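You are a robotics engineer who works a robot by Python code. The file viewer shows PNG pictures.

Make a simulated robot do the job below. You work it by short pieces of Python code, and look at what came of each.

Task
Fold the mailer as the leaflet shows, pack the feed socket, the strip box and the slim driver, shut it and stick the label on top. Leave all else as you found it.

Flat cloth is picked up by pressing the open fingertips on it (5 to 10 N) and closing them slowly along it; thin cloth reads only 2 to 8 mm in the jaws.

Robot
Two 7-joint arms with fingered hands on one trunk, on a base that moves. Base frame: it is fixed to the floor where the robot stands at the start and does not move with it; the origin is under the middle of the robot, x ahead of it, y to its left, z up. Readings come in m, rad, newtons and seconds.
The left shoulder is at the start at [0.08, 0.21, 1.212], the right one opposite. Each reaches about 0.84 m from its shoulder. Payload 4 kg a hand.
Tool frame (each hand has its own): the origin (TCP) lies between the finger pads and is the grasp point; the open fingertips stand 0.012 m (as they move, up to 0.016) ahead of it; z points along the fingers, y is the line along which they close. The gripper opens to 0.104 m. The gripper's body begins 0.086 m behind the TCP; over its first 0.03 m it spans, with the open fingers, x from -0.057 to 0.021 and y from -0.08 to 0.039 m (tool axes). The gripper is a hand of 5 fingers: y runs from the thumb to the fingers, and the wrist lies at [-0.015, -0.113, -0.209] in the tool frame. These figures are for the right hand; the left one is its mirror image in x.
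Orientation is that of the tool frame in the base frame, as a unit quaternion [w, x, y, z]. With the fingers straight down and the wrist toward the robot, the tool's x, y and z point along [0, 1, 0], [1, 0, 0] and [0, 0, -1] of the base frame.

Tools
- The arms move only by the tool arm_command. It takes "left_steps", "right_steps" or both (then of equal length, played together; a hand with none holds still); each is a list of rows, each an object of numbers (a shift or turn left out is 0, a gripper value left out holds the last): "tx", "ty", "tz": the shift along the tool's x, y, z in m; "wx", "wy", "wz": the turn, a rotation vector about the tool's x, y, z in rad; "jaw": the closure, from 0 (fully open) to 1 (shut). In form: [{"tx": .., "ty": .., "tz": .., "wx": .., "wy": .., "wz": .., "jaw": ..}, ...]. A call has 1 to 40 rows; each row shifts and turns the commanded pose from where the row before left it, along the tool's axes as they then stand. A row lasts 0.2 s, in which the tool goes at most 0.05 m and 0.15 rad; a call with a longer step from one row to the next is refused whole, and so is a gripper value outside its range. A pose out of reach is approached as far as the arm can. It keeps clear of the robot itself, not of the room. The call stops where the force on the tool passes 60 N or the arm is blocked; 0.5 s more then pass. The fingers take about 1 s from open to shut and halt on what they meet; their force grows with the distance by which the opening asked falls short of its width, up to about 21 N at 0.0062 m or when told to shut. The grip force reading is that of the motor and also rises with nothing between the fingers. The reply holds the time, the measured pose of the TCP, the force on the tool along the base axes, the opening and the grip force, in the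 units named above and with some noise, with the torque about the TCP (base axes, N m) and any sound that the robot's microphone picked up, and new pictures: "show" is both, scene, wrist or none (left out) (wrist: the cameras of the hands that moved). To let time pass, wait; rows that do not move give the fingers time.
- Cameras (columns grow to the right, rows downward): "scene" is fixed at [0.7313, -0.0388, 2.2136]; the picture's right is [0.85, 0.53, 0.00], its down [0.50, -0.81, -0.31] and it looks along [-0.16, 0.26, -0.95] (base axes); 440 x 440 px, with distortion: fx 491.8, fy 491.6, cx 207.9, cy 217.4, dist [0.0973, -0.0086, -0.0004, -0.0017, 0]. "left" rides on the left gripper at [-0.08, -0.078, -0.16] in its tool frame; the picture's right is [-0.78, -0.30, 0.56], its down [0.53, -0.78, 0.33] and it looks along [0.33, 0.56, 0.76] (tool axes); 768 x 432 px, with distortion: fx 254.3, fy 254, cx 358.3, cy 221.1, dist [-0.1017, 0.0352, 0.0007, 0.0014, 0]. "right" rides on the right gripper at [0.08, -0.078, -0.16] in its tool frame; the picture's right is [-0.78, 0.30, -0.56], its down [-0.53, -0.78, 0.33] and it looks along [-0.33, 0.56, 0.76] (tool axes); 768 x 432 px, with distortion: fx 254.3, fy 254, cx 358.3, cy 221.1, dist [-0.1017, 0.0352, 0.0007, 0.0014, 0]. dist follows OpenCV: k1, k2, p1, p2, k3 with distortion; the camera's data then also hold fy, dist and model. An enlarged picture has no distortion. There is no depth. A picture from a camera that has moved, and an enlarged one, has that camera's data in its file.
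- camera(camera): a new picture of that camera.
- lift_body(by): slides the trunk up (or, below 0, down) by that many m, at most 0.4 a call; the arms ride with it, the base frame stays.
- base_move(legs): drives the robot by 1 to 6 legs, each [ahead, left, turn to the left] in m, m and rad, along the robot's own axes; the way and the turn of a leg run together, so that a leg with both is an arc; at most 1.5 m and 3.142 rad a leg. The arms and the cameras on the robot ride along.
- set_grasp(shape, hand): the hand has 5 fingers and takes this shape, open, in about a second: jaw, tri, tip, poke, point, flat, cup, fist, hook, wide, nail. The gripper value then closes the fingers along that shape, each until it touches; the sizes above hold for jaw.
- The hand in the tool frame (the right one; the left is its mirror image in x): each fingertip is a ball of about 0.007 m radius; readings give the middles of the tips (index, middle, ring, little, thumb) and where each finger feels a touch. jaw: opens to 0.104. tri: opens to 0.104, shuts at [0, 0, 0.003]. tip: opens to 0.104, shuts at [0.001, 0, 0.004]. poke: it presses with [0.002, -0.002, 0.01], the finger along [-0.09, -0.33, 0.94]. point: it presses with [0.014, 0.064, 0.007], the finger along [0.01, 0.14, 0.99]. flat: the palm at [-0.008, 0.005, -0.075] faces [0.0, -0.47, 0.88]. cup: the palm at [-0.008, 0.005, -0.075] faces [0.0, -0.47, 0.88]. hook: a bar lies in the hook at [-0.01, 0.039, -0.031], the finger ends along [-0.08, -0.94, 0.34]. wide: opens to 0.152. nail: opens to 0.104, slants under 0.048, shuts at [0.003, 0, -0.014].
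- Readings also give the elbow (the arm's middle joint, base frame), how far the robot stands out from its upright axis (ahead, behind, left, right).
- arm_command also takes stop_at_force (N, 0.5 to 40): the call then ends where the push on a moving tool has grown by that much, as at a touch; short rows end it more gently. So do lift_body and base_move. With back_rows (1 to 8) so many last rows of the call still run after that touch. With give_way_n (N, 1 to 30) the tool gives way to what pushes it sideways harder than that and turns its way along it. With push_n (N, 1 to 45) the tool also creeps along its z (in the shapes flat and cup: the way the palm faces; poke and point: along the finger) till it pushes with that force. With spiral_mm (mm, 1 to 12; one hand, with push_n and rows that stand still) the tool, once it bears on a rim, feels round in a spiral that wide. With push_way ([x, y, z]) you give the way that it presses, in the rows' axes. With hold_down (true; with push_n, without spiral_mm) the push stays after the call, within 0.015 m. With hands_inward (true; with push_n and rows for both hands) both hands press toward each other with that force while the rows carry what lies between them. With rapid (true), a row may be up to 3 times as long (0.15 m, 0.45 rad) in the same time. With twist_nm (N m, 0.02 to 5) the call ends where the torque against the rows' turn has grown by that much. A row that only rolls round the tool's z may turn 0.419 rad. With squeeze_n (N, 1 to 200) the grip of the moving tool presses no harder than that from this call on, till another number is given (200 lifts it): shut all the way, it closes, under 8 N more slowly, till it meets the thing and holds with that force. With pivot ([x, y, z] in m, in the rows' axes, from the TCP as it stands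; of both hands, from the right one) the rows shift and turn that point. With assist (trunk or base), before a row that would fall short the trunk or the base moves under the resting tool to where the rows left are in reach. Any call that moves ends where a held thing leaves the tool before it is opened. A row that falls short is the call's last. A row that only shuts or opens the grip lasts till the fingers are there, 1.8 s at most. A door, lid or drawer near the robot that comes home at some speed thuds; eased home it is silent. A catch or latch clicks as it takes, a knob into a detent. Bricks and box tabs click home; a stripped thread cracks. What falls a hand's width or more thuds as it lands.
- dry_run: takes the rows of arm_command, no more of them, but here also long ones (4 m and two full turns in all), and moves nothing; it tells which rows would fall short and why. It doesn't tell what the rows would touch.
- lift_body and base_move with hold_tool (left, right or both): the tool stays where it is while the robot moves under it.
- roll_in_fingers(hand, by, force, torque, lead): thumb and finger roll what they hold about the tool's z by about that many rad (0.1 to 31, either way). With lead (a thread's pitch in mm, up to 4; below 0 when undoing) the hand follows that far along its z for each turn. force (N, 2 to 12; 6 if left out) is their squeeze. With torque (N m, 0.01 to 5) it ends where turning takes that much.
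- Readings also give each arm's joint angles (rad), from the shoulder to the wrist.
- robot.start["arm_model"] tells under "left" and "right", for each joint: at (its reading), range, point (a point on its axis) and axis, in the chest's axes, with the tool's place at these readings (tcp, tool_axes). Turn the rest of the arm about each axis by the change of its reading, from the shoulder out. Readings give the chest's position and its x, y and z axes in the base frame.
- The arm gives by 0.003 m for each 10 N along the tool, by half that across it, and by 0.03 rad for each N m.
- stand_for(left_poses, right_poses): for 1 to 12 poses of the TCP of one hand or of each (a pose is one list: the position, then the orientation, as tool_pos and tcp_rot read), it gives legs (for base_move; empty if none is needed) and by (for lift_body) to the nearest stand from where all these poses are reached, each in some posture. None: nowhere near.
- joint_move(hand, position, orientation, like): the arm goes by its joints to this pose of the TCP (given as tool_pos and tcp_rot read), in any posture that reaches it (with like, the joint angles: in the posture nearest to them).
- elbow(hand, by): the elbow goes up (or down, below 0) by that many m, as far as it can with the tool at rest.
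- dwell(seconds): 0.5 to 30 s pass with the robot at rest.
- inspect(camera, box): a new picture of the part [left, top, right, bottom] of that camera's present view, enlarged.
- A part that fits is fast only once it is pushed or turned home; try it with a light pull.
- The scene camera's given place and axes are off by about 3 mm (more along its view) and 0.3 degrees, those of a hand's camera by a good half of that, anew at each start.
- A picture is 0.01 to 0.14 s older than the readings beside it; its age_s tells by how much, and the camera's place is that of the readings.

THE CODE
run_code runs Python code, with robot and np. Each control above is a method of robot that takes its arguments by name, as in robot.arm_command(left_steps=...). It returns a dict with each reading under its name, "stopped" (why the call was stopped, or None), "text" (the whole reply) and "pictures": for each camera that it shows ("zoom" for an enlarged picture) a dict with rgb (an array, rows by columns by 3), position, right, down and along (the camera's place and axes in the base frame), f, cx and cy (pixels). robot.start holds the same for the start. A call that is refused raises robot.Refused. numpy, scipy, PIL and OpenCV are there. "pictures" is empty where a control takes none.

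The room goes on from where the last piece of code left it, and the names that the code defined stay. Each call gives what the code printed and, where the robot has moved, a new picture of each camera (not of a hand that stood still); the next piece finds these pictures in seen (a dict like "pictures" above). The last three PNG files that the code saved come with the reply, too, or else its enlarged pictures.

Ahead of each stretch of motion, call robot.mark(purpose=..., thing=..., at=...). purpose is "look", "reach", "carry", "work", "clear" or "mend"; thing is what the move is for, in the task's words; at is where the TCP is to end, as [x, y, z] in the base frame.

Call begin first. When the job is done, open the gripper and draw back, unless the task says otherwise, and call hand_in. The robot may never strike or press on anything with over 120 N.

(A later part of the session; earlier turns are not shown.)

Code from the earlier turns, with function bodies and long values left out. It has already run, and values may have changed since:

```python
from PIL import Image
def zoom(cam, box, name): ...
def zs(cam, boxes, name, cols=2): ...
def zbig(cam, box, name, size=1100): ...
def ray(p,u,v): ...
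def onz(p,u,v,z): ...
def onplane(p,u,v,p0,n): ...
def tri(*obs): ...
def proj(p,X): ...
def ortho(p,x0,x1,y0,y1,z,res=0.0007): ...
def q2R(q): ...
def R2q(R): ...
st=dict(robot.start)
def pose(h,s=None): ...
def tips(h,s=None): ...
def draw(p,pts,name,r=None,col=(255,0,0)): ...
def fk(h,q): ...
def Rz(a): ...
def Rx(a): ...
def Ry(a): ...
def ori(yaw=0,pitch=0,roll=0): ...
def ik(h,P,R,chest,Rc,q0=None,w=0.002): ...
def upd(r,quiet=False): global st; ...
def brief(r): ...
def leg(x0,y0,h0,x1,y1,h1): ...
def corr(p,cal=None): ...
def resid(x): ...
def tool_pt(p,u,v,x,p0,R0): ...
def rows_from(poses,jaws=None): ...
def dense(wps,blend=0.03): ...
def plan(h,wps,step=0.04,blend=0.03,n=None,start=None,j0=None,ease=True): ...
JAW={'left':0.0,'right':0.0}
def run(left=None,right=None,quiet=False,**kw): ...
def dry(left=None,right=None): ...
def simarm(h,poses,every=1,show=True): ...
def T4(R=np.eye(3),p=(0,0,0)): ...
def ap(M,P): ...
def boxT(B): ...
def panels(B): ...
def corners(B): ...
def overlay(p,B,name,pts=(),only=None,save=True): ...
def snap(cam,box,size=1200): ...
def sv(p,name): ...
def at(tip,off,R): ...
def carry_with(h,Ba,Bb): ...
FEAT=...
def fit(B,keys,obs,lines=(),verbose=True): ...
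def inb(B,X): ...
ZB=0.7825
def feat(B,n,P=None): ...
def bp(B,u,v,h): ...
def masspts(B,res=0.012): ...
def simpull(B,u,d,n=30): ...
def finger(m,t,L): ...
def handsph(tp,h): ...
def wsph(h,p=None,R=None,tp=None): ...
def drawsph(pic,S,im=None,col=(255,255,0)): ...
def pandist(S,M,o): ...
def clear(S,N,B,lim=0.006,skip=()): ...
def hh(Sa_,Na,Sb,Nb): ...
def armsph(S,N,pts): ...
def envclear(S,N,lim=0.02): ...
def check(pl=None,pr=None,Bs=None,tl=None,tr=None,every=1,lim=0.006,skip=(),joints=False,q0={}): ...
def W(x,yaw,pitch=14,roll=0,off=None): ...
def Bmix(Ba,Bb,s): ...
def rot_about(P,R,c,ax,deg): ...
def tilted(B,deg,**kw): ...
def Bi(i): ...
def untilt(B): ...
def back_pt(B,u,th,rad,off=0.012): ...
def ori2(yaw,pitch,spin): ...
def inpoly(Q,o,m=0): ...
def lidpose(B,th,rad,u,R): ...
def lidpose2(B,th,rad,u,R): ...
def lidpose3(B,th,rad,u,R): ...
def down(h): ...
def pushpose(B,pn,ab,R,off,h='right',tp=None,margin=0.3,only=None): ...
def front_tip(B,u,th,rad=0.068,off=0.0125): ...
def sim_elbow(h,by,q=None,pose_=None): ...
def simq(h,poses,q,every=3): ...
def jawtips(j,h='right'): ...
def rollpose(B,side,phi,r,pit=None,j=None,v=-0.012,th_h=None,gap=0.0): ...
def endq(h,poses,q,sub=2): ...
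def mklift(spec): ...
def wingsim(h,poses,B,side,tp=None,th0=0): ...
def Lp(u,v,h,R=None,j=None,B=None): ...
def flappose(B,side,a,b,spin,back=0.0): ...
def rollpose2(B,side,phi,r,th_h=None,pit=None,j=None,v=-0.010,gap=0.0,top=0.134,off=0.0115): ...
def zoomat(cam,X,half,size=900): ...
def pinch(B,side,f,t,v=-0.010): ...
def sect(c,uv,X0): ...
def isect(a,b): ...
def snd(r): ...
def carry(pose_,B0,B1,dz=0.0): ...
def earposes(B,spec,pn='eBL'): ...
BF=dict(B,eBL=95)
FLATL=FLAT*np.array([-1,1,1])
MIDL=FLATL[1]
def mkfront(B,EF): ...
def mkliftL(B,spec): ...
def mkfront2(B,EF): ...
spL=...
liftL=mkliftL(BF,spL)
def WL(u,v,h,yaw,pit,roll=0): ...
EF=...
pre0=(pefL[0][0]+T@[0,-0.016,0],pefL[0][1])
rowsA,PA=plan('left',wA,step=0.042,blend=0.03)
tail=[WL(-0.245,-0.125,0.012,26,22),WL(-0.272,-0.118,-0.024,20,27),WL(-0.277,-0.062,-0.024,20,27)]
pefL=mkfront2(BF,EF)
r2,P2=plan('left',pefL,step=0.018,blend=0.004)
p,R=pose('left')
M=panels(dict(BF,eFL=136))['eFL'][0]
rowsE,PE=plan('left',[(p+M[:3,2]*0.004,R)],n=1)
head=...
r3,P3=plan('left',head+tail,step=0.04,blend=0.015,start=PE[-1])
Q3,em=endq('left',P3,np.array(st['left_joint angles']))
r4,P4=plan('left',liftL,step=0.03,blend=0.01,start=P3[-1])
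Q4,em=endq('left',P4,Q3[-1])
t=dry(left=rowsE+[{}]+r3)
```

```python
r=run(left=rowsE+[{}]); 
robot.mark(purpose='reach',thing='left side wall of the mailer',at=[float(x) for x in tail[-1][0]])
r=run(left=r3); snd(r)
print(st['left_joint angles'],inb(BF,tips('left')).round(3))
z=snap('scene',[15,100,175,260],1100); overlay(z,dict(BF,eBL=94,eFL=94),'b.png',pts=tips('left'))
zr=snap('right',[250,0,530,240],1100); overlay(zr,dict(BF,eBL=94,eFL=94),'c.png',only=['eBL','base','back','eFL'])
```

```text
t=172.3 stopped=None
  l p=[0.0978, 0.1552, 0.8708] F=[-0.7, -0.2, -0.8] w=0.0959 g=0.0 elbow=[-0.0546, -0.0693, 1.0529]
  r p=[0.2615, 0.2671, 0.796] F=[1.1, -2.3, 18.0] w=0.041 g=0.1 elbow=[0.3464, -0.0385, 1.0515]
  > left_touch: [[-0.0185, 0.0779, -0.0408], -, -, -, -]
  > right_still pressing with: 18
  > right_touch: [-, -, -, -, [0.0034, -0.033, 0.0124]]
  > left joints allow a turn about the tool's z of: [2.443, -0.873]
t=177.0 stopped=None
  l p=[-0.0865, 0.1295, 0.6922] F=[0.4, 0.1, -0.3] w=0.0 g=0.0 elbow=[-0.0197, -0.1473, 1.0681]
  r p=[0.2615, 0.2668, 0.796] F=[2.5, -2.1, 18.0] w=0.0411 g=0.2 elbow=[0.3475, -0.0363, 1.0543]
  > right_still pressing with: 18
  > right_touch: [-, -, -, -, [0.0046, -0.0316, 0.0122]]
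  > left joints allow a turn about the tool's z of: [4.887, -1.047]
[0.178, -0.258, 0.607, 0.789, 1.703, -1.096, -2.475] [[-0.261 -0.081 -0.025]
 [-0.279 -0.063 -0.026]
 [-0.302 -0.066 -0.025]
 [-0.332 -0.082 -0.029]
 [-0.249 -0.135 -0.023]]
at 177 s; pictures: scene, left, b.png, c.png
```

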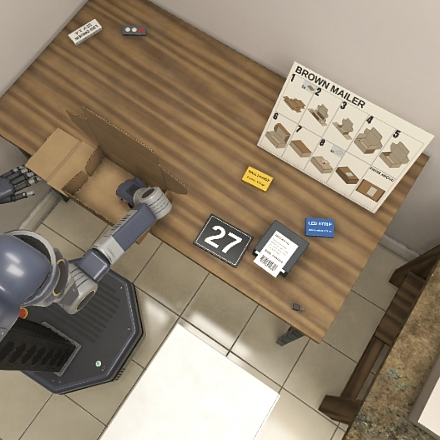

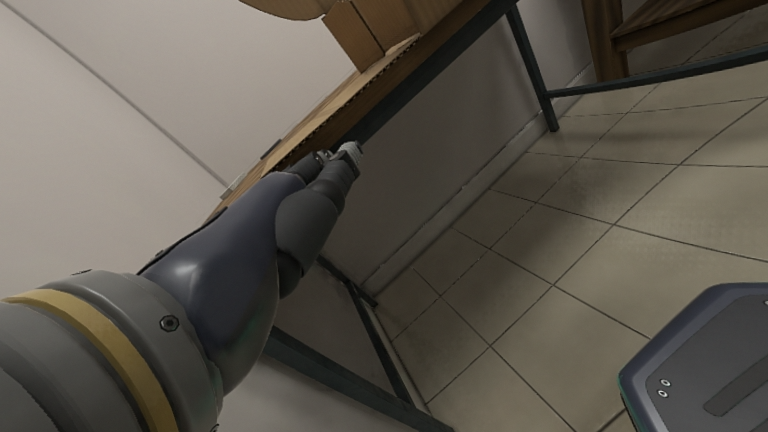

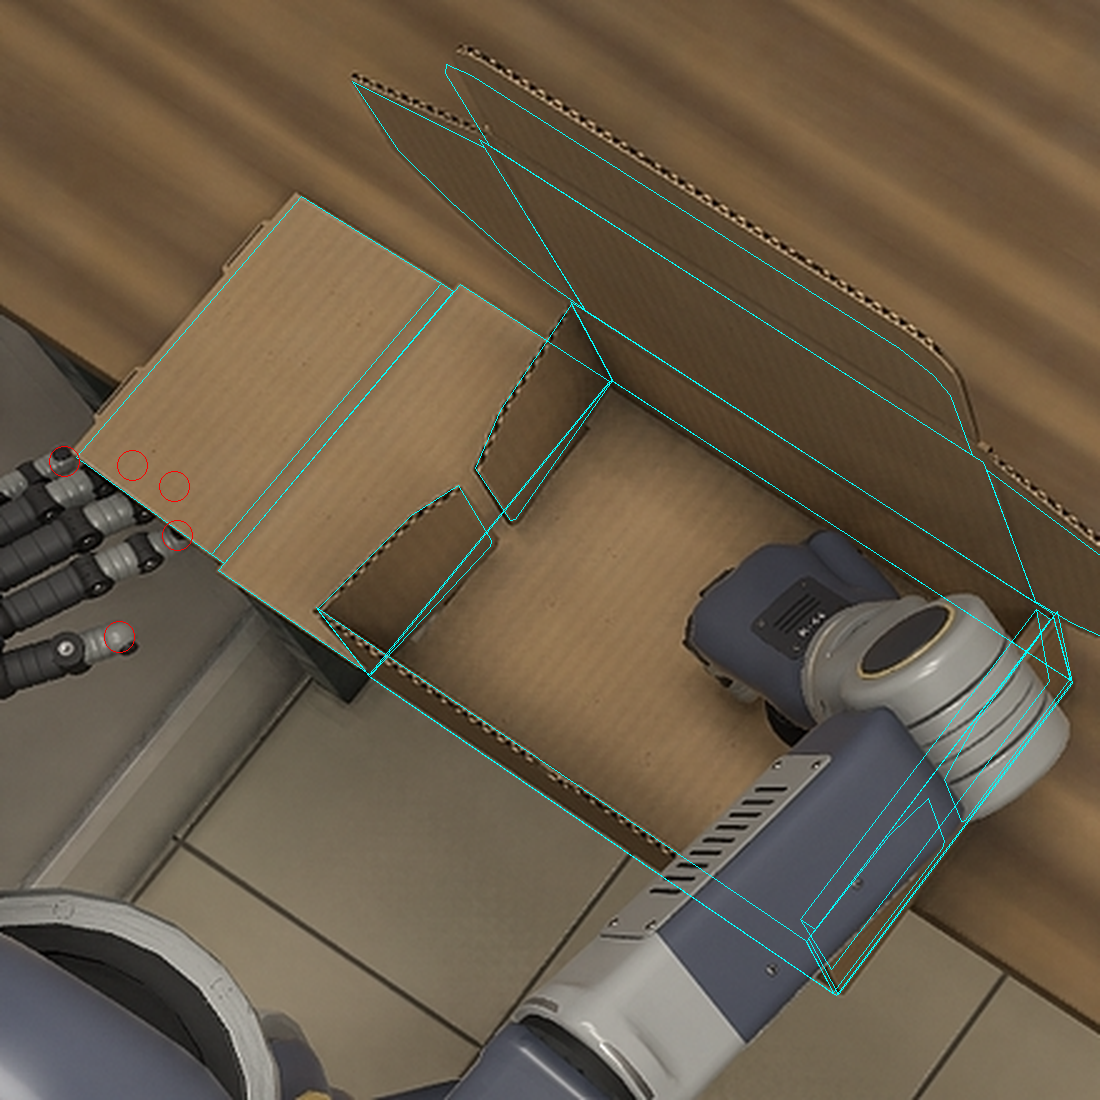

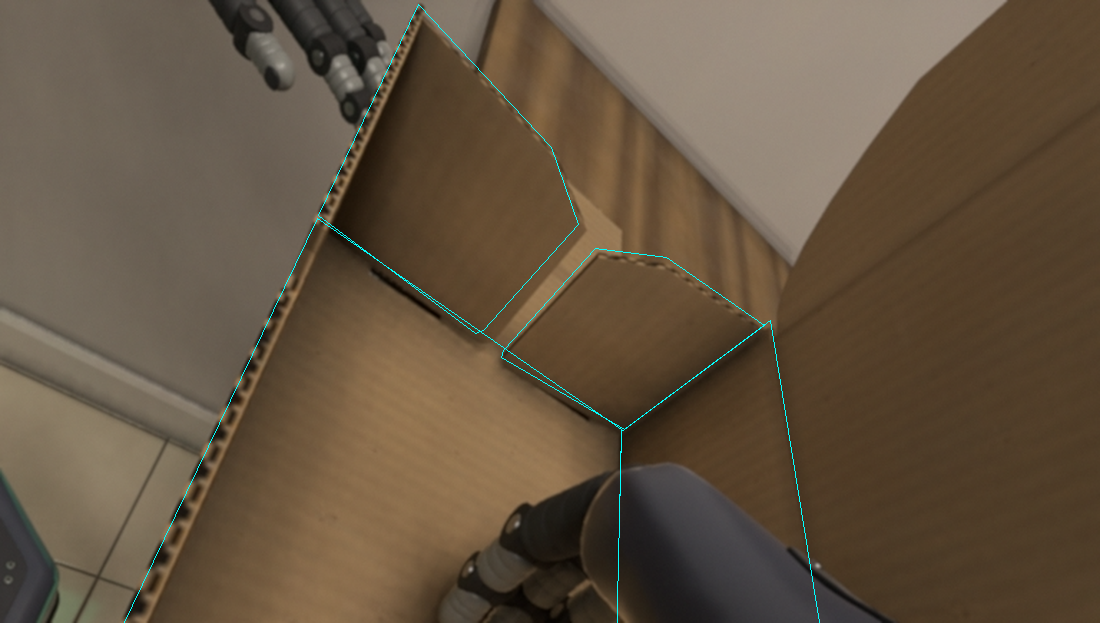

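```python
BF=dict(BF,eFL=94,eBL=94)
r4,P4=plan('left',liftL,step=0.03,blend=0.01); Q4,em=endq('left',P4,np.array(st['left_joint angles'])); print(Q4[:,0].min().round(2),Q4[-1].round(2),em)
qq=check(pl=P4,Bs=dict(BF,oL=95),tl=FLATL,lim=-1,every=3,joints=False)
t=dry(left=r4)
if 'every row' in t and Q4[-1,1]>0.1:
    robot.mark(purpose='work',thing='left side wall of the mailer (fold up)',at=[float(x) for x in liftL[-1][0]])
    r=run(left=r4); snd(r)
    print(st['left_joint angles'],inb(BF,tips('left')).round(3))
    z=snap('scene',[15,100,175,260],1100); overlay(z,dict(BF,oL=90),'b.png',pts=tips('left'))
```

```text
0.06 [ 0.12  0.27  0.39  1.2   0.79 -1.91 -1.96] 8.450158215076535e-06
0 idxtip-idx 267  | L:    | R:  TABLE/thumbtip 5 
3 idxtip-idx 254  | L:   
6 idxtip-idx 236  | L:   
9 idxtip-mid 198  | L:   
12 idxtip-mid 174  | L:   
15 idxtip-mid 166  | L:   
18 midtip-mid 161  | L:   
21 midtip-mid 161  | L:   
23 midtip-palm 161  | L:   
every row is in reach
t=182.0 stopped=None
  l p=[-0.0195, 0.2495, 0.8836] F=[-13.4, 1.0, -5.6] w=0.0 g=0.0 elbow=[-0.0456, 0.0035, 1.0607]
  r p=[0.2612, 0.2679, 0.8149] F=[9.7, -4.2, 23.4] w=0.0458 g=0.0 elbow=[0.3489, -0.0412, 1.0508]
  > left_touch: [-, [0.0113, 0.1111, -0.015], -, -, -]
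  > right_still pressing with: 18
  > right_touch: [[0.0088, 0.0359, 0.0118], [-0.0075, 0.0309, 0.0132], -, -, -]
  > left joints allow a turn about the tool's z of: [1.745, -3.491]
[0.052, 0.271, 0.489, 1.215, 0.761, -1.922, -1.957] [[-0.152 -0.032  0.163]
 [-0.145 -0.01   0.15 ]
 [-0.156  0.012  0.156]
 [-0.182  0.033  0.156]
 [-0.198 -0.064  0.165]]
at 182 s; pictures: scene, right, left, b.png
```

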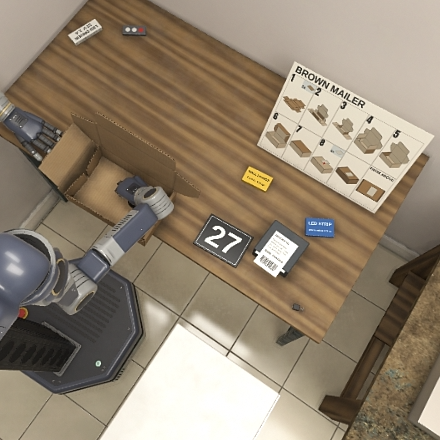

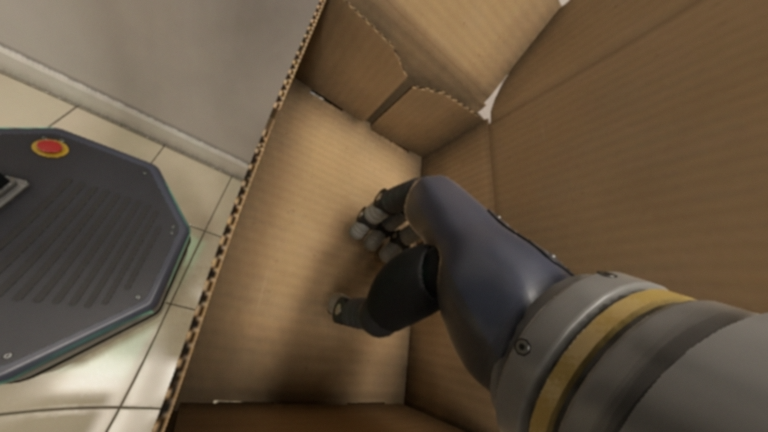

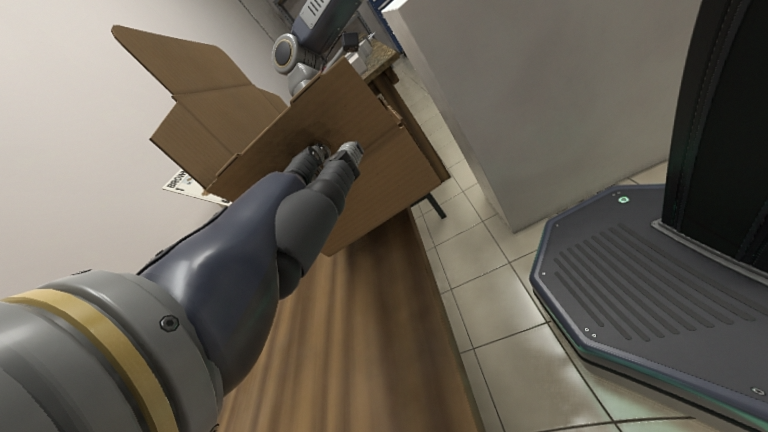

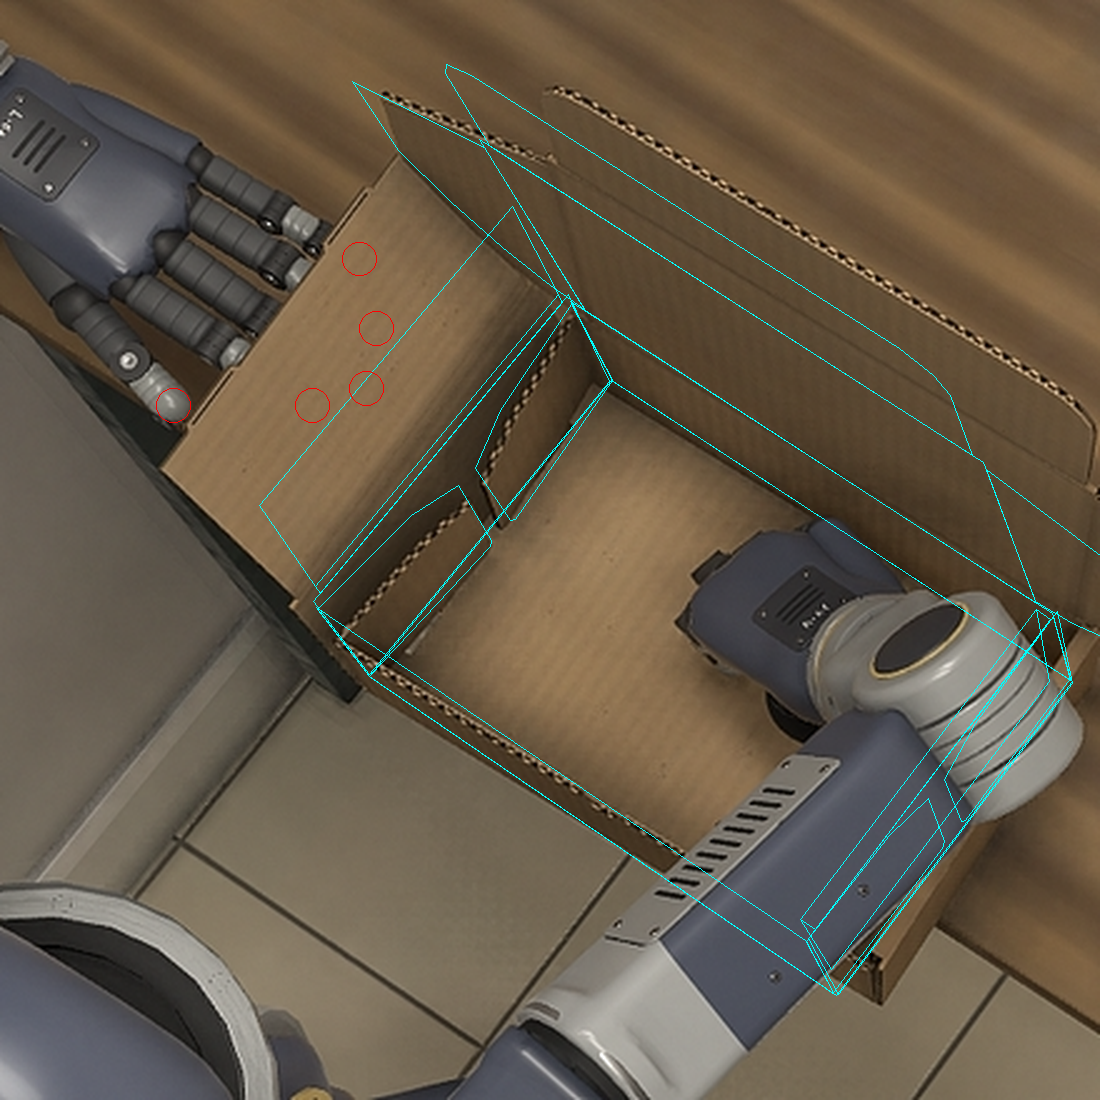

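```python
import inspect
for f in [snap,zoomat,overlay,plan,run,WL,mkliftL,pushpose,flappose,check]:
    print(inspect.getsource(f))
print(BF)
print(pose('L'),pose('R'))
```

```text
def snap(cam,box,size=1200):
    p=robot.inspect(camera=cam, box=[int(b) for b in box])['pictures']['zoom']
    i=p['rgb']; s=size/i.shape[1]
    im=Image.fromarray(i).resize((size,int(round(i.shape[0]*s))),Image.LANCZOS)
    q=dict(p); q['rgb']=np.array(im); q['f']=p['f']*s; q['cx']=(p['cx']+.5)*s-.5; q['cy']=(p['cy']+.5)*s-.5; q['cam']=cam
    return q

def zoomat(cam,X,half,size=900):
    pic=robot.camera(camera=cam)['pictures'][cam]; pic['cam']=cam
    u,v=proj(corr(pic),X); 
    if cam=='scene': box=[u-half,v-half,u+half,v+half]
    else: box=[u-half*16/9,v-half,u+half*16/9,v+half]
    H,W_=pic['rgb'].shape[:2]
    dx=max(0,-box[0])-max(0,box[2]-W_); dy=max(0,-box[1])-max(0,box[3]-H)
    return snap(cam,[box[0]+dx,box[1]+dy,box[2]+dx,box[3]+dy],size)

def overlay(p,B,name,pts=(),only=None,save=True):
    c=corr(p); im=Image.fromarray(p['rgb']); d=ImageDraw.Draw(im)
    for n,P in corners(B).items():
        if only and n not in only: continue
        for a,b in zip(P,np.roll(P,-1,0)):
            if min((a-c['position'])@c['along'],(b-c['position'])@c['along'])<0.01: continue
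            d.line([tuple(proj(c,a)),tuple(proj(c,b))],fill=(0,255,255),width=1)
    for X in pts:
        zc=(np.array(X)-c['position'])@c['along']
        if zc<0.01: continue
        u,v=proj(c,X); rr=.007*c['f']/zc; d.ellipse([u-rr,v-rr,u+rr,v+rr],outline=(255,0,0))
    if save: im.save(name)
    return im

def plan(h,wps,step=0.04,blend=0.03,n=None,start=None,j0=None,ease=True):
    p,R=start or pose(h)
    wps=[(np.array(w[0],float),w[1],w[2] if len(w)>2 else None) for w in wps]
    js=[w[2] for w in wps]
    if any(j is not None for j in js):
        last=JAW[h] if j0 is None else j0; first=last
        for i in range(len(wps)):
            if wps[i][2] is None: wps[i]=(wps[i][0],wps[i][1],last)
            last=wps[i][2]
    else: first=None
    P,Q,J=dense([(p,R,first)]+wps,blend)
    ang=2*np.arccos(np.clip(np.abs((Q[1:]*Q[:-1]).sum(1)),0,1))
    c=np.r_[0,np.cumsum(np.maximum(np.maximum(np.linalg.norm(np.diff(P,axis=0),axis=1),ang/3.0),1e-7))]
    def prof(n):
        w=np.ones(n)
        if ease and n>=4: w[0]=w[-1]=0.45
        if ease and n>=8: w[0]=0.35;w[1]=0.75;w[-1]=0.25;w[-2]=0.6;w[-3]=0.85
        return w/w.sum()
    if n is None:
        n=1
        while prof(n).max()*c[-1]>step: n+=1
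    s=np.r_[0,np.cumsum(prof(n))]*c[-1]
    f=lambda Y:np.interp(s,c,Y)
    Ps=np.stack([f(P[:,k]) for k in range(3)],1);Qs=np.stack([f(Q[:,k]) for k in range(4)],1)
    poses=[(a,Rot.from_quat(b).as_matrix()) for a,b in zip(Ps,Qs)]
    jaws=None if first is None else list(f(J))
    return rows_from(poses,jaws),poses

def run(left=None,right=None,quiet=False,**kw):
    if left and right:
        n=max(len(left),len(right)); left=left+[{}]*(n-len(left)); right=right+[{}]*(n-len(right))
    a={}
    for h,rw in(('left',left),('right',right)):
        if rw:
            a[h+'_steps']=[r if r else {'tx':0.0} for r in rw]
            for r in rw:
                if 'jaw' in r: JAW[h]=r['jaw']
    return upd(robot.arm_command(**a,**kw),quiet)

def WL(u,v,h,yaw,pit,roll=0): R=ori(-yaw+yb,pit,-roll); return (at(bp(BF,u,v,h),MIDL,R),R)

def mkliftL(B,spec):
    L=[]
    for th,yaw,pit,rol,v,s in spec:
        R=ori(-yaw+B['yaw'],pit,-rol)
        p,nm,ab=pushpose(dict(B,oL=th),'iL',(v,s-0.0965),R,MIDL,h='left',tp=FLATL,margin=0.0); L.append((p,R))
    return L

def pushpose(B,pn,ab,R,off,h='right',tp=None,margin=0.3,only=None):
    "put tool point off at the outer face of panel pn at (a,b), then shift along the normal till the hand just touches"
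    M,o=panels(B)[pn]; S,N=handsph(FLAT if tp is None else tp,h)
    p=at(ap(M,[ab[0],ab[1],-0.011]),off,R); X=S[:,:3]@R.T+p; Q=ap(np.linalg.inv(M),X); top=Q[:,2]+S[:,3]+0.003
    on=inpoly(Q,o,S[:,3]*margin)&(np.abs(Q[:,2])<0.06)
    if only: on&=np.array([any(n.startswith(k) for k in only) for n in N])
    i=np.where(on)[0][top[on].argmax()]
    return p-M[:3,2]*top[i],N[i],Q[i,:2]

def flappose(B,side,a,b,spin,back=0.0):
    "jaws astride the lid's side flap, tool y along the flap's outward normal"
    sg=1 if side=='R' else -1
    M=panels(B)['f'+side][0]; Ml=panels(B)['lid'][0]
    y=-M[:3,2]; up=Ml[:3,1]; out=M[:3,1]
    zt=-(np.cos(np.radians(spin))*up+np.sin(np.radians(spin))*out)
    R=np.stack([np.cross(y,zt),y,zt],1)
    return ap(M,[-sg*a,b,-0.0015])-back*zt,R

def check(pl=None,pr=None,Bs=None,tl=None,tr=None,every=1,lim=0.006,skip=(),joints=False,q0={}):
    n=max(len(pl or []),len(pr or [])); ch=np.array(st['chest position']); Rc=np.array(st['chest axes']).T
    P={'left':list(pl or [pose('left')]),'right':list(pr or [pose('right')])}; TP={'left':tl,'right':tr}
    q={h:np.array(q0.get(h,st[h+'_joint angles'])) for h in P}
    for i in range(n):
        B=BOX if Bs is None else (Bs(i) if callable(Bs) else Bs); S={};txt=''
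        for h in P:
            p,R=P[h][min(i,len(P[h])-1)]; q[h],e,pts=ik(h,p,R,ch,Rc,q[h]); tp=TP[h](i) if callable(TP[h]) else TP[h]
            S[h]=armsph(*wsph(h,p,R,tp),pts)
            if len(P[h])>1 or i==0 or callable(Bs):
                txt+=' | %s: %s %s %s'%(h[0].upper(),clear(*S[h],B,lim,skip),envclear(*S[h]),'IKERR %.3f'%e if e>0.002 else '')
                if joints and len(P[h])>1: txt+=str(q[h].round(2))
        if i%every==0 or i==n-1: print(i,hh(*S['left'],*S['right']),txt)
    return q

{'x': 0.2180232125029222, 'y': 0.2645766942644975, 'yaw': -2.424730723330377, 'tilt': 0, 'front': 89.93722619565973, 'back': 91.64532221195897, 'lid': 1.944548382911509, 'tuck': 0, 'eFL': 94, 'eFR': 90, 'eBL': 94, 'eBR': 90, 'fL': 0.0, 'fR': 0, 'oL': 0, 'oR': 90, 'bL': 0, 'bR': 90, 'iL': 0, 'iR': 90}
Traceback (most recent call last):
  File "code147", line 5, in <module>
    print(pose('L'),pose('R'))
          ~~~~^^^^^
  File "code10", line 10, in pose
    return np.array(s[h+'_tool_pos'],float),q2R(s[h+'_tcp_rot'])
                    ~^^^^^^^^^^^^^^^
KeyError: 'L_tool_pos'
at 182 s; pictures: none, as the robot has not moved
```

```python
print(pose('left'),pose('right'))
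X=bp(BF,-0.13,0.085,0.09)
a=zoomat('scene',bp(BF,-0.05,0.03,0.08),70,1000); Image.fromarray(a['rgb']).save('a.png')
b=zoomat('left',X,110,1200); Image.fromarray(b['rgb']).save('b.png')
c=zoomat('right',X,110,1200); Image.fromarray(c['rgb']).save('c.png')
```

```text
(array([-0.0195,  0.2495,  0.8836]), array([[-0.0108,  0.9409,  0.3386],
       [ 0.9999,  0.0142, -0.0076],
       [-0.0119,  0.3385, -0.9409]])) (array([0.2612, 0.2679, 0.8149]), array([[-0.2097, -0.976 , -0.0585],
       [-0.9778,  0.2094,  0.0119],
       [ 0.0006,  0.0597, -0.9982]]))
at 182 s; pictures: a.png, b.png, c.png
```

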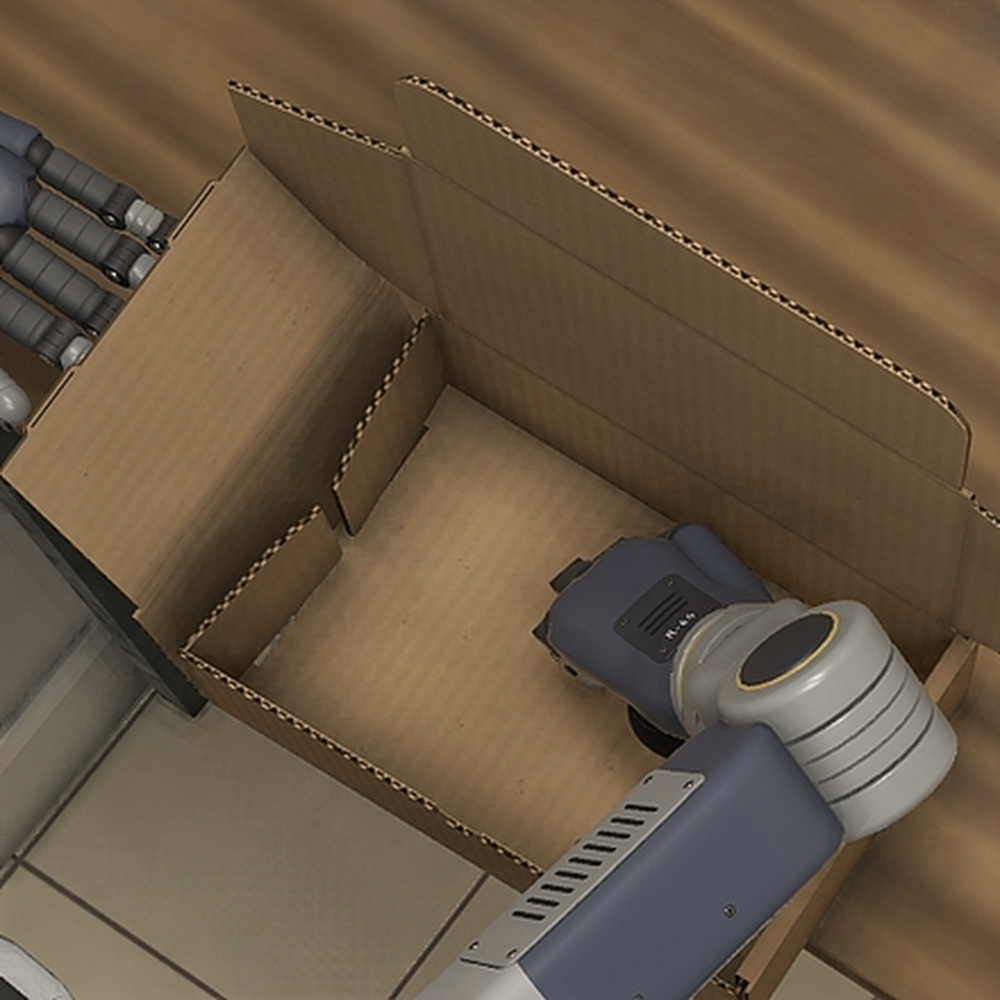

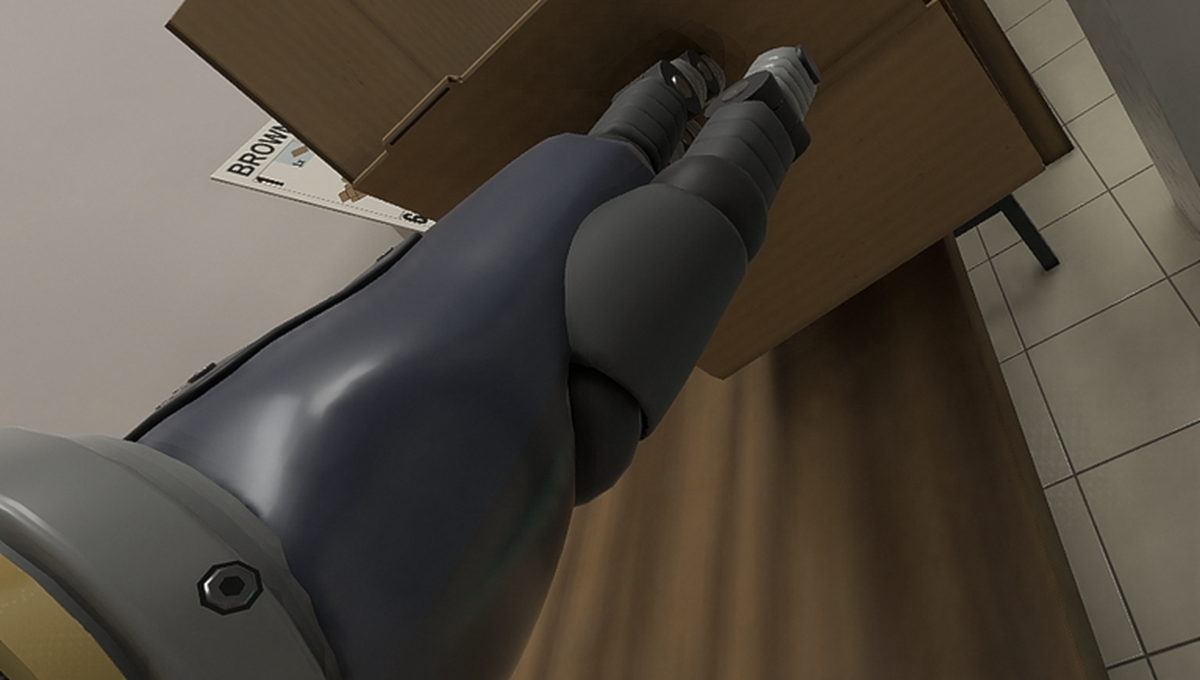

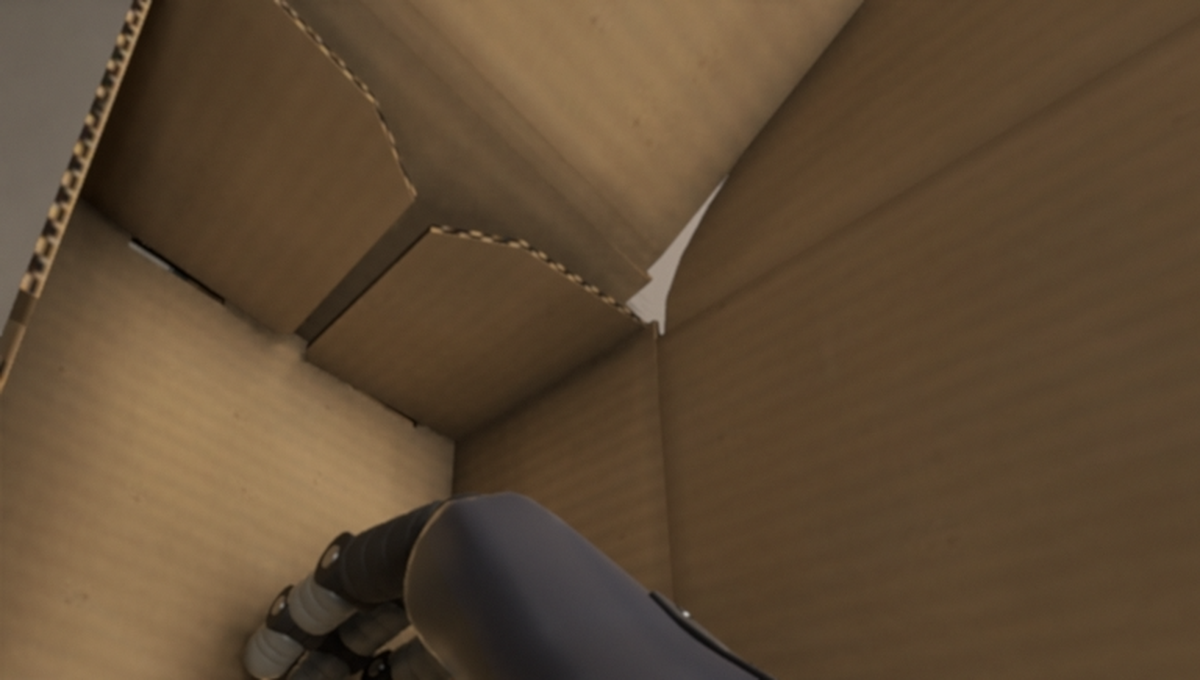

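```python
print(FEAT)
for p,R in P4: print(p.round(3), inb(BF,p+R@MIDL).round(3))
print(tips('right'), st['right_tool_pos'])
```

```text
{'slotRfar': ('base', (0.1262, 0.046)), 'slotRnear': ('base', (0.1262, -0.046)), 'slotLfar': ('base', (-0.1262, 0.046)), 'slotLnear': ('base', (-0.1262, -0.046)), 'baseBL': ('base', (-0.1307, 0.0884)), 'baseBR': ('base', (0.1307, 0.0884)), 'baseFL': ('base', (-0.1307, -0.0884)), 'baseFR': ('base', (0.1307, -0.0884)), 'hingeR': ('lid', (0.122, 0)), 'hingeL': ('lid', (-0.122, 0)), 'lidR': ('lid', (0.122, 0.167)), 'lidL': ('lid', (-0.122, 0.167)), 'frontL': ('front', (0.1305, 0.086)), 'frontR': ('front', (-0.1305, 0.086)), 'backR': ('back', (0.1305, 0.087)), 'backL': ('back', (-0.1305, 0.087)), 'flapR': ('fR', (-0.131, 0.079)), 'flapL': ('fL', (0.131, 0.079)), 'flapR2': ('fR', (-0.069, 0.079)), 'flapL2': ('fL', (0.069, 0.079)), 'earFR': ('eFR', (0.068, 0.082)), 'earFL': ('eFL', (-0.068, 0.082)), 'earBR': ('eBR', (-0.068, 0.082)), 'earBL': ('eBL', (0.068, 0.082)), 'earFR2': ('eFR', (0.081, 0.057)), 'earFL2': ('eFL', (-0.081, 0.057)), 'earBR2': ('eBR', (-0.081, 0.057)), 'earBL2': ('eBL', (0.081, 0.057)), 'earFR0': ('eFR', (0.004, 0.081)), 'earFL0': ('eFL', (-0.004, 0.081)), 'earBR0': ('eBR', (-0.004, 0.081)), 'earBL0': ('eBL', (0.004, 0.081)), 'RshNear': ('oR', (0.0875, 0.089)), 'RshFar': ('oR', (-0.0875, 0.089)), 'LshNear': ('oL', (-0.0875, 0.089)), 'LshFar': ('oL', (0.0875, 0.089)), 'RtipNear': ('iR', (0.081, 0.083)), 'RtipFar': ('iR', (-0.081, 0.083)), 'LtipNear': ('iL', (-0.081, 0.083)), 'LtipFar': ('iL', (0.081, 0.083)), 'eFRh': ('eFR', (0.084, 0.0)), 'eBRh': ('eBR', (-0.084, 0.0)), 'eFLh': ('eFL', (-0.084, 0.0)), 'eBLh': ('eBL', (0.084, 0.0)), 'RiNear': ('iR', (0.083, 0.0))}
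[-0.086  0.13   0.692] [-0.28  -0.064 -0.025]
[-0.084  0.134  0.7  ] [-0.277 -0.061 -0.015]
[-0.088  0.137  0.716] [-0.277 -0.06   0.002]
[-0.092  0.14   0.734] [-0.276 -0.059  0.021]
[-0.093  0.144  0.749] [-0.271 -0.057  0.035]
[-0.095  0.149  0.764] [-0.267 -0.054  0.049]
[-0.094  0.159  0.781] [-0.26  -0.048  0.065]
[-0.089  0.173  0.801] [-0.248 -0.037  0.083]
[-0.082  0.19   0.82 ] [-0.235 -0.023  0.1  ]
[-0.069  0.211  0.836] [-0.219 -0.006  0.115]
[-0.059  0.222  0.848] [-0.205  0.003  0.125]
[-0.049  0.228  0.856] [-0.194  0.008  0.132]
[-0.04   0.233  0.863] [-0.183  0.011  0.139]
[-0.035  0.235  0.867] [-0.175  0.011  0.142]
[-0.031  0.237  0.87 ] [-0.168  0.009  0.145]
[-0.026  0.238  0.874] [-0.162  0.007  0.148]
[-0.022  0.239  0.877] [-0.155  0.006  0.151]
[-0.018  0.241  0.879] [-0.15   0.003  0.153]
[-0.018  0.242  0.881] [-0.148  0.     0.154]
[-0.018  0.244  0.882] [-0.146 -0.003  0.155]
[-0.018  0.245  0.883] [-0.144 -0.006  0.156]
[-0.017  0.247  0.884] [-0.143 -0.009  0.157]
[-0.017  0.248  0.885] [-0.143 -0.011  0.158]
[-0.017  0.248  0.885] [-0.143 -0.012  0.158]
[[0.2273 0.2692 0.8128]
 [0.2322 0.2857 0.8116]
 [0.2391 0.2997 0.8161]
 [0.2416 0.3142 0.8291]
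 [0.2895 0.2619 0.8099]] [0.2612, 0.2679, 0.8149]
at 182 s; pictures: none, as the robot has not moved
```

```python
def boxT(B): return T4(Rz(B['yaw'])@Rx(B.get('tilt',0))@Ry(B.get('tip',0)),(B['x'],B['y'],B.get('z',ZB)))
obs=[(a,'flapL.m',232,84),(a,'lidL.m',403,152),(a,'lidR.m',968,494),(a,'LtipFar',246,147),(a,'LtipNear',2,468),(a,'LshNear',133,612),(a,'frontL.m',182,654),(a,'baseBL',450,386),(a,'backR.m',958,634),(a,'earBL.m',336,490),(a,'earFL.m',317,509),(a,'eBLh.m',427,315),
(c,'baseBL',455,440),(c,'hingeL',664,334),(c,'LshFar',628,304),(c,'earBL',432,229),(c,'earFL',415,193)]
B0=dict(BF,oL=65,z=0.80,tip=8,bL=0,iL=0)
BT=fit(B0,['x','y','z','yaw','tip','tilt','front','back','lid','fL','oL','bL','eBL','eFL'],obs)
overlay(a,BT,'a.png');overlay(c,BT,'c.png')
P=panels(BT)
for ab in [(.018,.04),(.04,.061),(.069,.079)]: print(inb(BT,ap(P['fL'][0],[ab[0],ab[1],0])).round(4))
print(inb(BT,feat(BT,'LtipFar')).round(4))
```

```text
{'x': 0.2342, 'y': 0.258, 'z': 0.8054, 'yaw': 1.8285, 'tip': 7.6422, 'tilt': -1.6668, 'front': 89.7841, 'back': 92.0817, 'lid': 1.0933, 'fL': 0.4837, 'oL': 75.7059, 'bL': -18.8751, 'eBL': 95.6947, 'eFL': 94.9498} res mm [  0.    0.   -1.1  -0.4   1.1   0.3   1.3  -1.4  -0.9   0.2   0.1   1.2  -1.   -1.1   0.2  -0.5   6.9  -0.1   0.1   0.7   0.3  -0.1   0.3  -1.9  -0.7   0.7
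  -2.3   0.8   8.  -11.2  -0.9  -0.5  -1.5  -0.4]
[-0.162   0.0839  0.1049]
[-0.183   0.0825  0.1269]
[-0.201   0.0808  0.1558]
[-0.2035  0.081   0.162 ]
at 182 s; pictures: a.png, c.png
```

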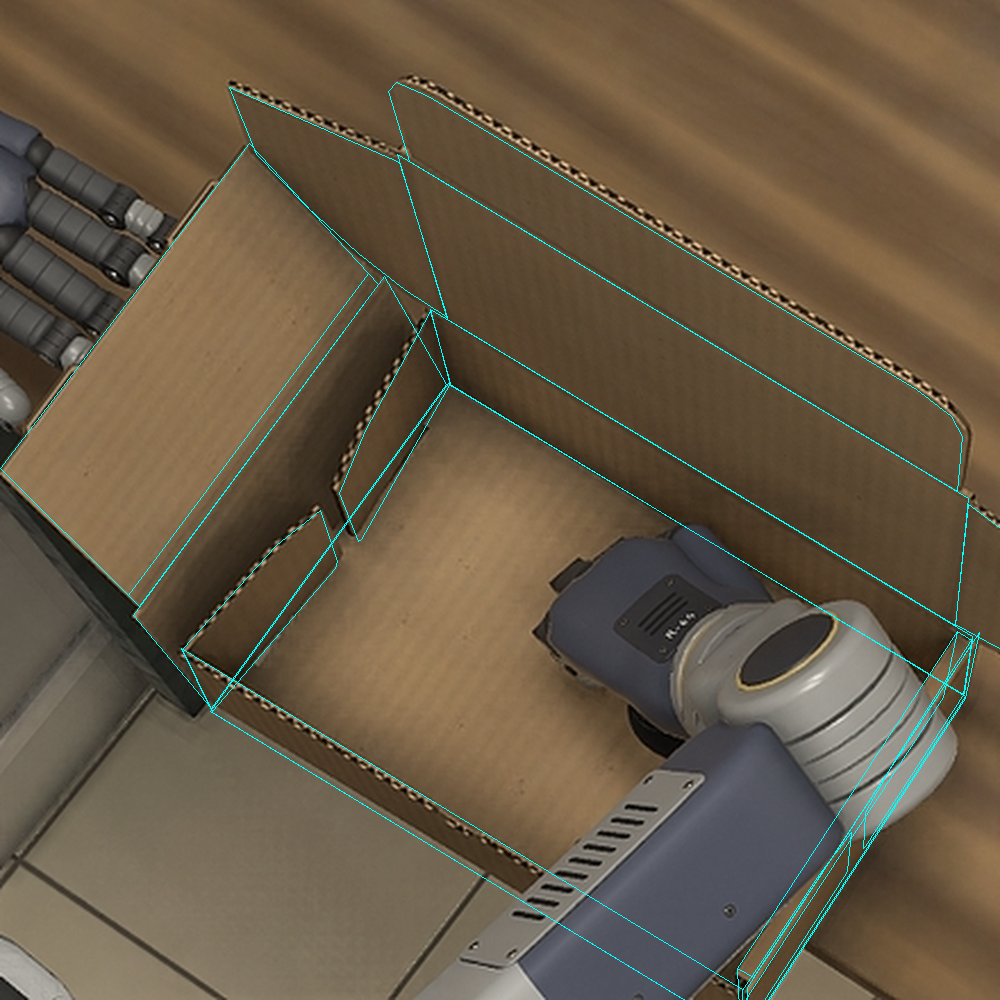

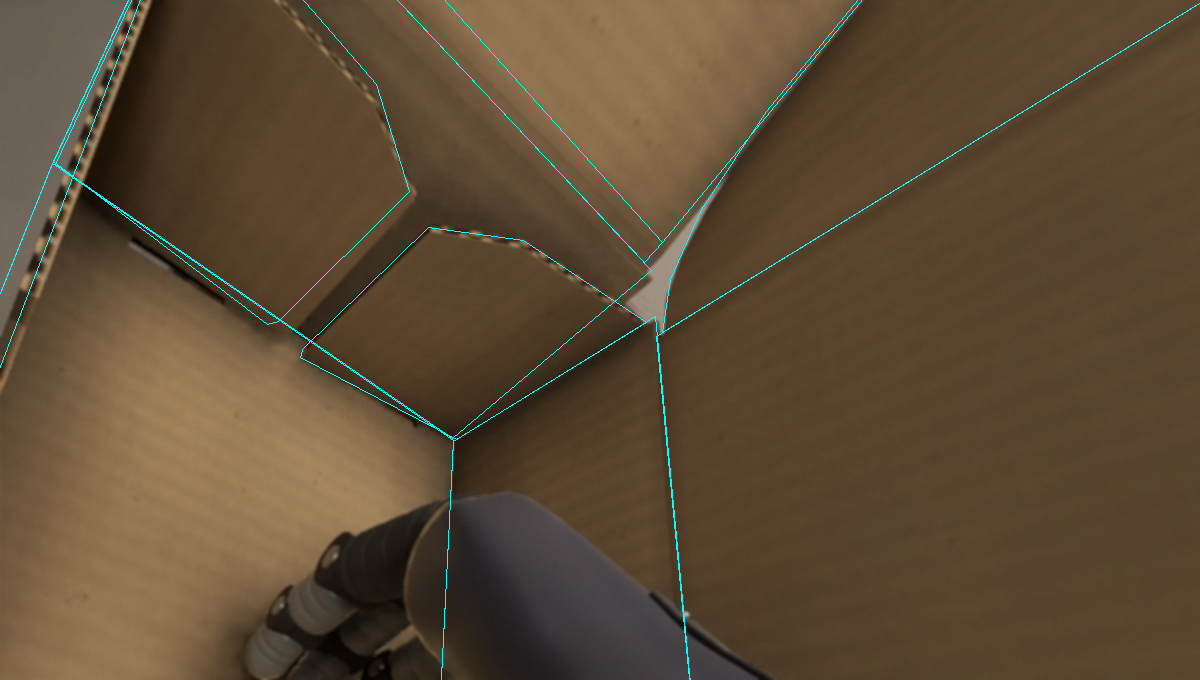

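```python
Bg=dict(BT,z=ZB,tip=0,tilt=0,x=BT['x']-0.003,oL=56,bL=0)
pL,RL=pose('left')
print(inb(Bg,pL+RL@MIDL))
for th in (54,58,62):
    p,nm,ab=pushpose(dict(Bg,oL=th),'iL',(-0.01,0.15-0.0965),RL,MIDL,h='left',tp=FLATL,margin=0.0); print(th,p.round(3),nm,ab.round(3),inb(Bg,p+RL@MIDL).round(3))
p,nm,ab=pushpose(dict(Bg,oL=57),'iL',(-0.01,0.145-0.0965),RL,MIDL,h='left',tp=FLATL,margin=0.0)
rb,Pb=plan('left',[(p,RL)],step=0.014)
print(len(rb))
check(Pb,None,Bg,tl=FLATL,every=3,joints=True);
S,N=wsph('right',*pose('right'),None)
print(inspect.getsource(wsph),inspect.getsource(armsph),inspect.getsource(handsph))
```

```text
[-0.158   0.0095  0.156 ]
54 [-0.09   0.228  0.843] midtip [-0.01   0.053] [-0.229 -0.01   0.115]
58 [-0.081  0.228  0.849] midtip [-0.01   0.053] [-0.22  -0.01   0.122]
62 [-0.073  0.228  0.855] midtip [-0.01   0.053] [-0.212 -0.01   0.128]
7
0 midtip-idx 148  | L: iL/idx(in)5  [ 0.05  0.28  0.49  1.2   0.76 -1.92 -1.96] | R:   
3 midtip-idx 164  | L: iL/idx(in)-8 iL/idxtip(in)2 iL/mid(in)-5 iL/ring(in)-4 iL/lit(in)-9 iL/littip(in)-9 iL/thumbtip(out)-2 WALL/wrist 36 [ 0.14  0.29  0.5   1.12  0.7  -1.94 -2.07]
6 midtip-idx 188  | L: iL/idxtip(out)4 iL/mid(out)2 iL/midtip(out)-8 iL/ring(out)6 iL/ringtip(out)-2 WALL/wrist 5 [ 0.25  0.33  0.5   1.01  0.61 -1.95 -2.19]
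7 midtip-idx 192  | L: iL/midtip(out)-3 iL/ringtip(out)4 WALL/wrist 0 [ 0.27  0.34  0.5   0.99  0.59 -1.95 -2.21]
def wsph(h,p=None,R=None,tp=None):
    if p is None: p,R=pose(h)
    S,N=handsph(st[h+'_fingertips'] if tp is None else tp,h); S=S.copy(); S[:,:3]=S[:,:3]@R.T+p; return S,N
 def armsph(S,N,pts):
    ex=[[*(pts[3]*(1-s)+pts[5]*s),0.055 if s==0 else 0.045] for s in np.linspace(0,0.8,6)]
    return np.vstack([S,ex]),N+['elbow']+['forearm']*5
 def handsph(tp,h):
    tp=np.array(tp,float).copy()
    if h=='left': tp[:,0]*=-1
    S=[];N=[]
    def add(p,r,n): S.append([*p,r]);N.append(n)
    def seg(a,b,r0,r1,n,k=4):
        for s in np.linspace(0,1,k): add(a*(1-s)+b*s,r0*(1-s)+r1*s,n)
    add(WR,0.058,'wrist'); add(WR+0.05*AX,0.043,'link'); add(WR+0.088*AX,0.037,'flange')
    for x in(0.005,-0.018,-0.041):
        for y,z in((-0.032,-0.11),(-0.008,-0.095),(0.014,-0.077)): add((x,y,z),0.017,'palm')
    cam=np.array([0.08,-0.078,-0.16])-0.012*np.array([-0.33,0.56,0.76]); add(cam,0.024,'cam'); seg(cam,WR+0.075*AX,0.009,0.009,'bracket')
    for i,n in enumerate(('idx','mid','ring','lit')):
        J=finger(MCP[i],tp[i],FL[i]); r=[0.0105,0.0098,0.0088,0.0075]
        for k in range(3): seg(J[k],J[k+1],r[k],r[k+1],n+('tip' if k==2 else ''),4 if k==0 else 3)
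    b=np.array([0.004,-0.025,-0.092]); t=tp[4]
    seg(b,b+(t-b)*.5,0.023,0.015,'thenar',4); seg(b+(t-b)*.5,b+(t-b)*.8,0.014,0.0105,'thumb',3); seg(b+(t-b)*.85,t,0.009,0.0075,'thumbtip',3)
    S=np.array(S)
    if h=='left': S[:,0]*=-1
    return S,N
at 182 s; pictures: none, as the robot has not moved
```

```python
print(spL)
Lg=mkliftL(Bg,spL)
for s,(p,R) in zip(spL,Lg): print(s,p.round(3),inb(Bg,p+R@MIDL).round(3))
print(Bg)
```

```text
[(0, 20, 28, 0, -0.06, 0.145), (12, 20, 28, -8, -0.06, 0.145), (28, 21, 28, -22, -0.053, 0.144), (45, 25, 28, -32, -0.03, 0.144), (60, 33, 26, -32, 0.0, 0.145), (75, 46, 22, -24, 0.012, 0.148), (87, 66, 20, -11, 0.004, 0.154), (90, 88, 20, 0, -0.012, 0.158)]
(0, 20, 28, 0, -0.06, 0.145) [-0.059  0.106  0.698] [-0.277 -0.06  -0.017]
(12, 20, 28, -8, -0.06, 0.145) [-0.068  0.109  0.73 ] [-0.277 -0.06   0.016]
(28, 21, 28, -22, -0.053, 0.144) [-0.074  0.122  0.772] [-0.265 -0.053  0.057]
(45, 25, 28, -32, -0.03, 0.144) [-0.066  0.154  0.814] [-0.241 -0.03   0.094]
(60, 33, 26, -32, 0.0, 0.145) [-0.048  0.19   0.842] [-0.214  0.     0.12 ]
(75, 46, 22, -24, 0.012, 0.148) [-0.023  0.209  0.864] [-0.181  0.012  0.14 ]
(87, 66, 20, -11, 0.004, 0.154) [-0.002  0.216  0.879] [-0.151  0.004  0.153]
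(90, 88, 20, 0, -0.012, 0.158) [-0.002  0.224  0.885] [-0.143 -0.012  0.158]
{'x': 0.23120071545818263, 'y': 0.2580128110762189, 'yaw': 1.8284710885349715, 'tilt': 0, 'front': 89.78413065432834, 'back': 92.08165823978915, 'lid': 1.0933148572044566, 'tuck': 0, 'eFL': 94.94977047718903, 'eFR': 90, 'eBL': 95.69471204223447, 'eBR': 90, 'fL': 0.48368385316265977, 'fR': 0, 'oL': 56, 'oR': 90, 'bL': 0, 'bR': 90, 'iL': 0, 'iR': 90, 'z': 0.7825, 'tip': 0}
at 182 s; pictures: none, as the robot has not moved
```

```python
Lb=mkliftL(Bg,[(72,66,21,-12,0.005,0.145),(58,55,23,-20,0.0,0.147)])
rb,Pb=plan('left',Lb,step=0.03)
print(len(rb))
for p,R in Pb: print(p.round(3),inb(Bg,p+R@MIDL).round(3))
check(Pb,None,lambda i:dict(Bg,oL=np.interp(i,[0,len(rb)],[86,58])),tl=FLATL,every=2,joints=True);
dry(left=rb);
```

```text
11
[-0.02   0.25   0.884] [-0.158  0.009  0.156]
[-0.021  0.248  0.882] [-0.159  0.009  0.155]
[-0.023  0.244  0.879] [-0.162  0.009  0.152]
[-0.026  0.238  0.875] [-0.167  0.008  0.148]
[-0.029  0.233  0.871] [-0.171  0.008  0.144]
[-0.032  0.228  0.867] [-0.177  0.007  0.141]
[-0.036  0.223  0.863] [-0.182  0.006  0.137]
[-0.041  0.218  0.858] [-0.189  0.005  0.133]
[-0.049  0.213  0.852] [-0.199  0.003  0.128]
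[-0.057  0.209  0.847] [-0.209  0.002  0.124]
[-0.063  0.206  0.843] [-0.216  0.     0.12 ]
[-0.065  0.205  0.841] [-0.219  0.     0.119]
0 midtip-idx 148  | L: iL/midtip(out)5  [ 0.05  0.28  0.49  1.2   0.76 -1.92 -1.96] | R:   
2 midtip-idx 150  | L: iL/midtip(out)-4 iL/ringtip(out)5  [ 0.04  0.2   0.51  1.27  0.81 -1.85 -1.96] | R:   
4 midtip-idx 155  | L: iL/idxtip(out)1 iL/midtip(out)-8 iL/ringtip(out)4  [ 0.03  0.05  0.53  1.39  0.93 -1.7  -1.95] | R:   
6 midtip-idx 161  | L: iL/idxtip(out)-2 iL/mid(out)3 iL/midtip(out)-8 iL/ringtip(out)4  [ 0.04 -0.11  0.51  1.47  1.06 -1.52 -1.97] | R:   
8 midtip-idx 175  | L: iL/idxtip(out)3 iL/midtip(out)-2  [ 0.08 -0.24  0.47  1.51  1.19 -1.34 -2.07] | R:   
10 idxtip-idx 188  | L: iL/midtip(out)3  [ 0.13 -0.31  0.45  1.5   1.29 -1.23 -2.18] | R:   
11 idxtip-idx 190  | L: iL/idxtip(out)5 iL/midtip(out)-0  [ 0.14 -0.32  0.44  1.5   1.31 -1.22 -2.21] | R:   
every row is in reach
at 182 s; pictures: scene
```

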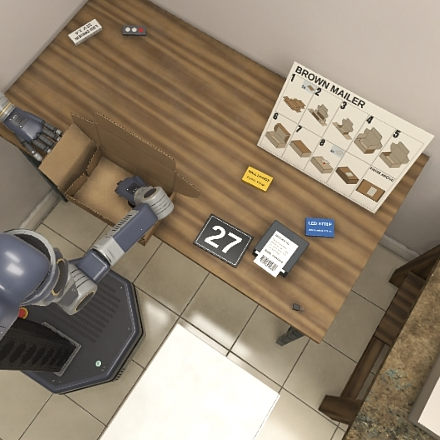

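```python
robot.mark(purpose='mend',thing='mailer (left side wall)',at=[float(x) for x in Pb[-1][0]])
r=run(left=rb); snd(r)
a=zoomat('scene',bp(Bg,0.0,0.03,0.1),78,1000); Image.fromarray(a['rgb']).save('a.png')
c=zoomat('right',bp(Bg,-0.13,0.085,0.09),110,1200); Image.fromarray(c['rgb']).save('c.png')
```

```text
t=185.3 stopped=None
  l p=[-0.0623, 0.2049, 0.8419] F=[-0.7, -1.4, 0.4] w=0.0962 g=0.0 elbow=[-0.0295, -0.1708, 1.076]
  r p=[0.2605, 0.2682, 0.7955] F=[1.4, -0.9, 19.1] w=0.0412 g=0.1 elbow=[0.3491, -0.0395, 1.0513]
  > right_still pressing with: 18
  > right_touch: [-, -, -, -, [0.0037, -0.0324, 0.0114]]
  > left joints allow a turn about the tool's z of: [1.571, -0.873]
at 185 s; pictures: scene, right, left, a.png, c.png
```

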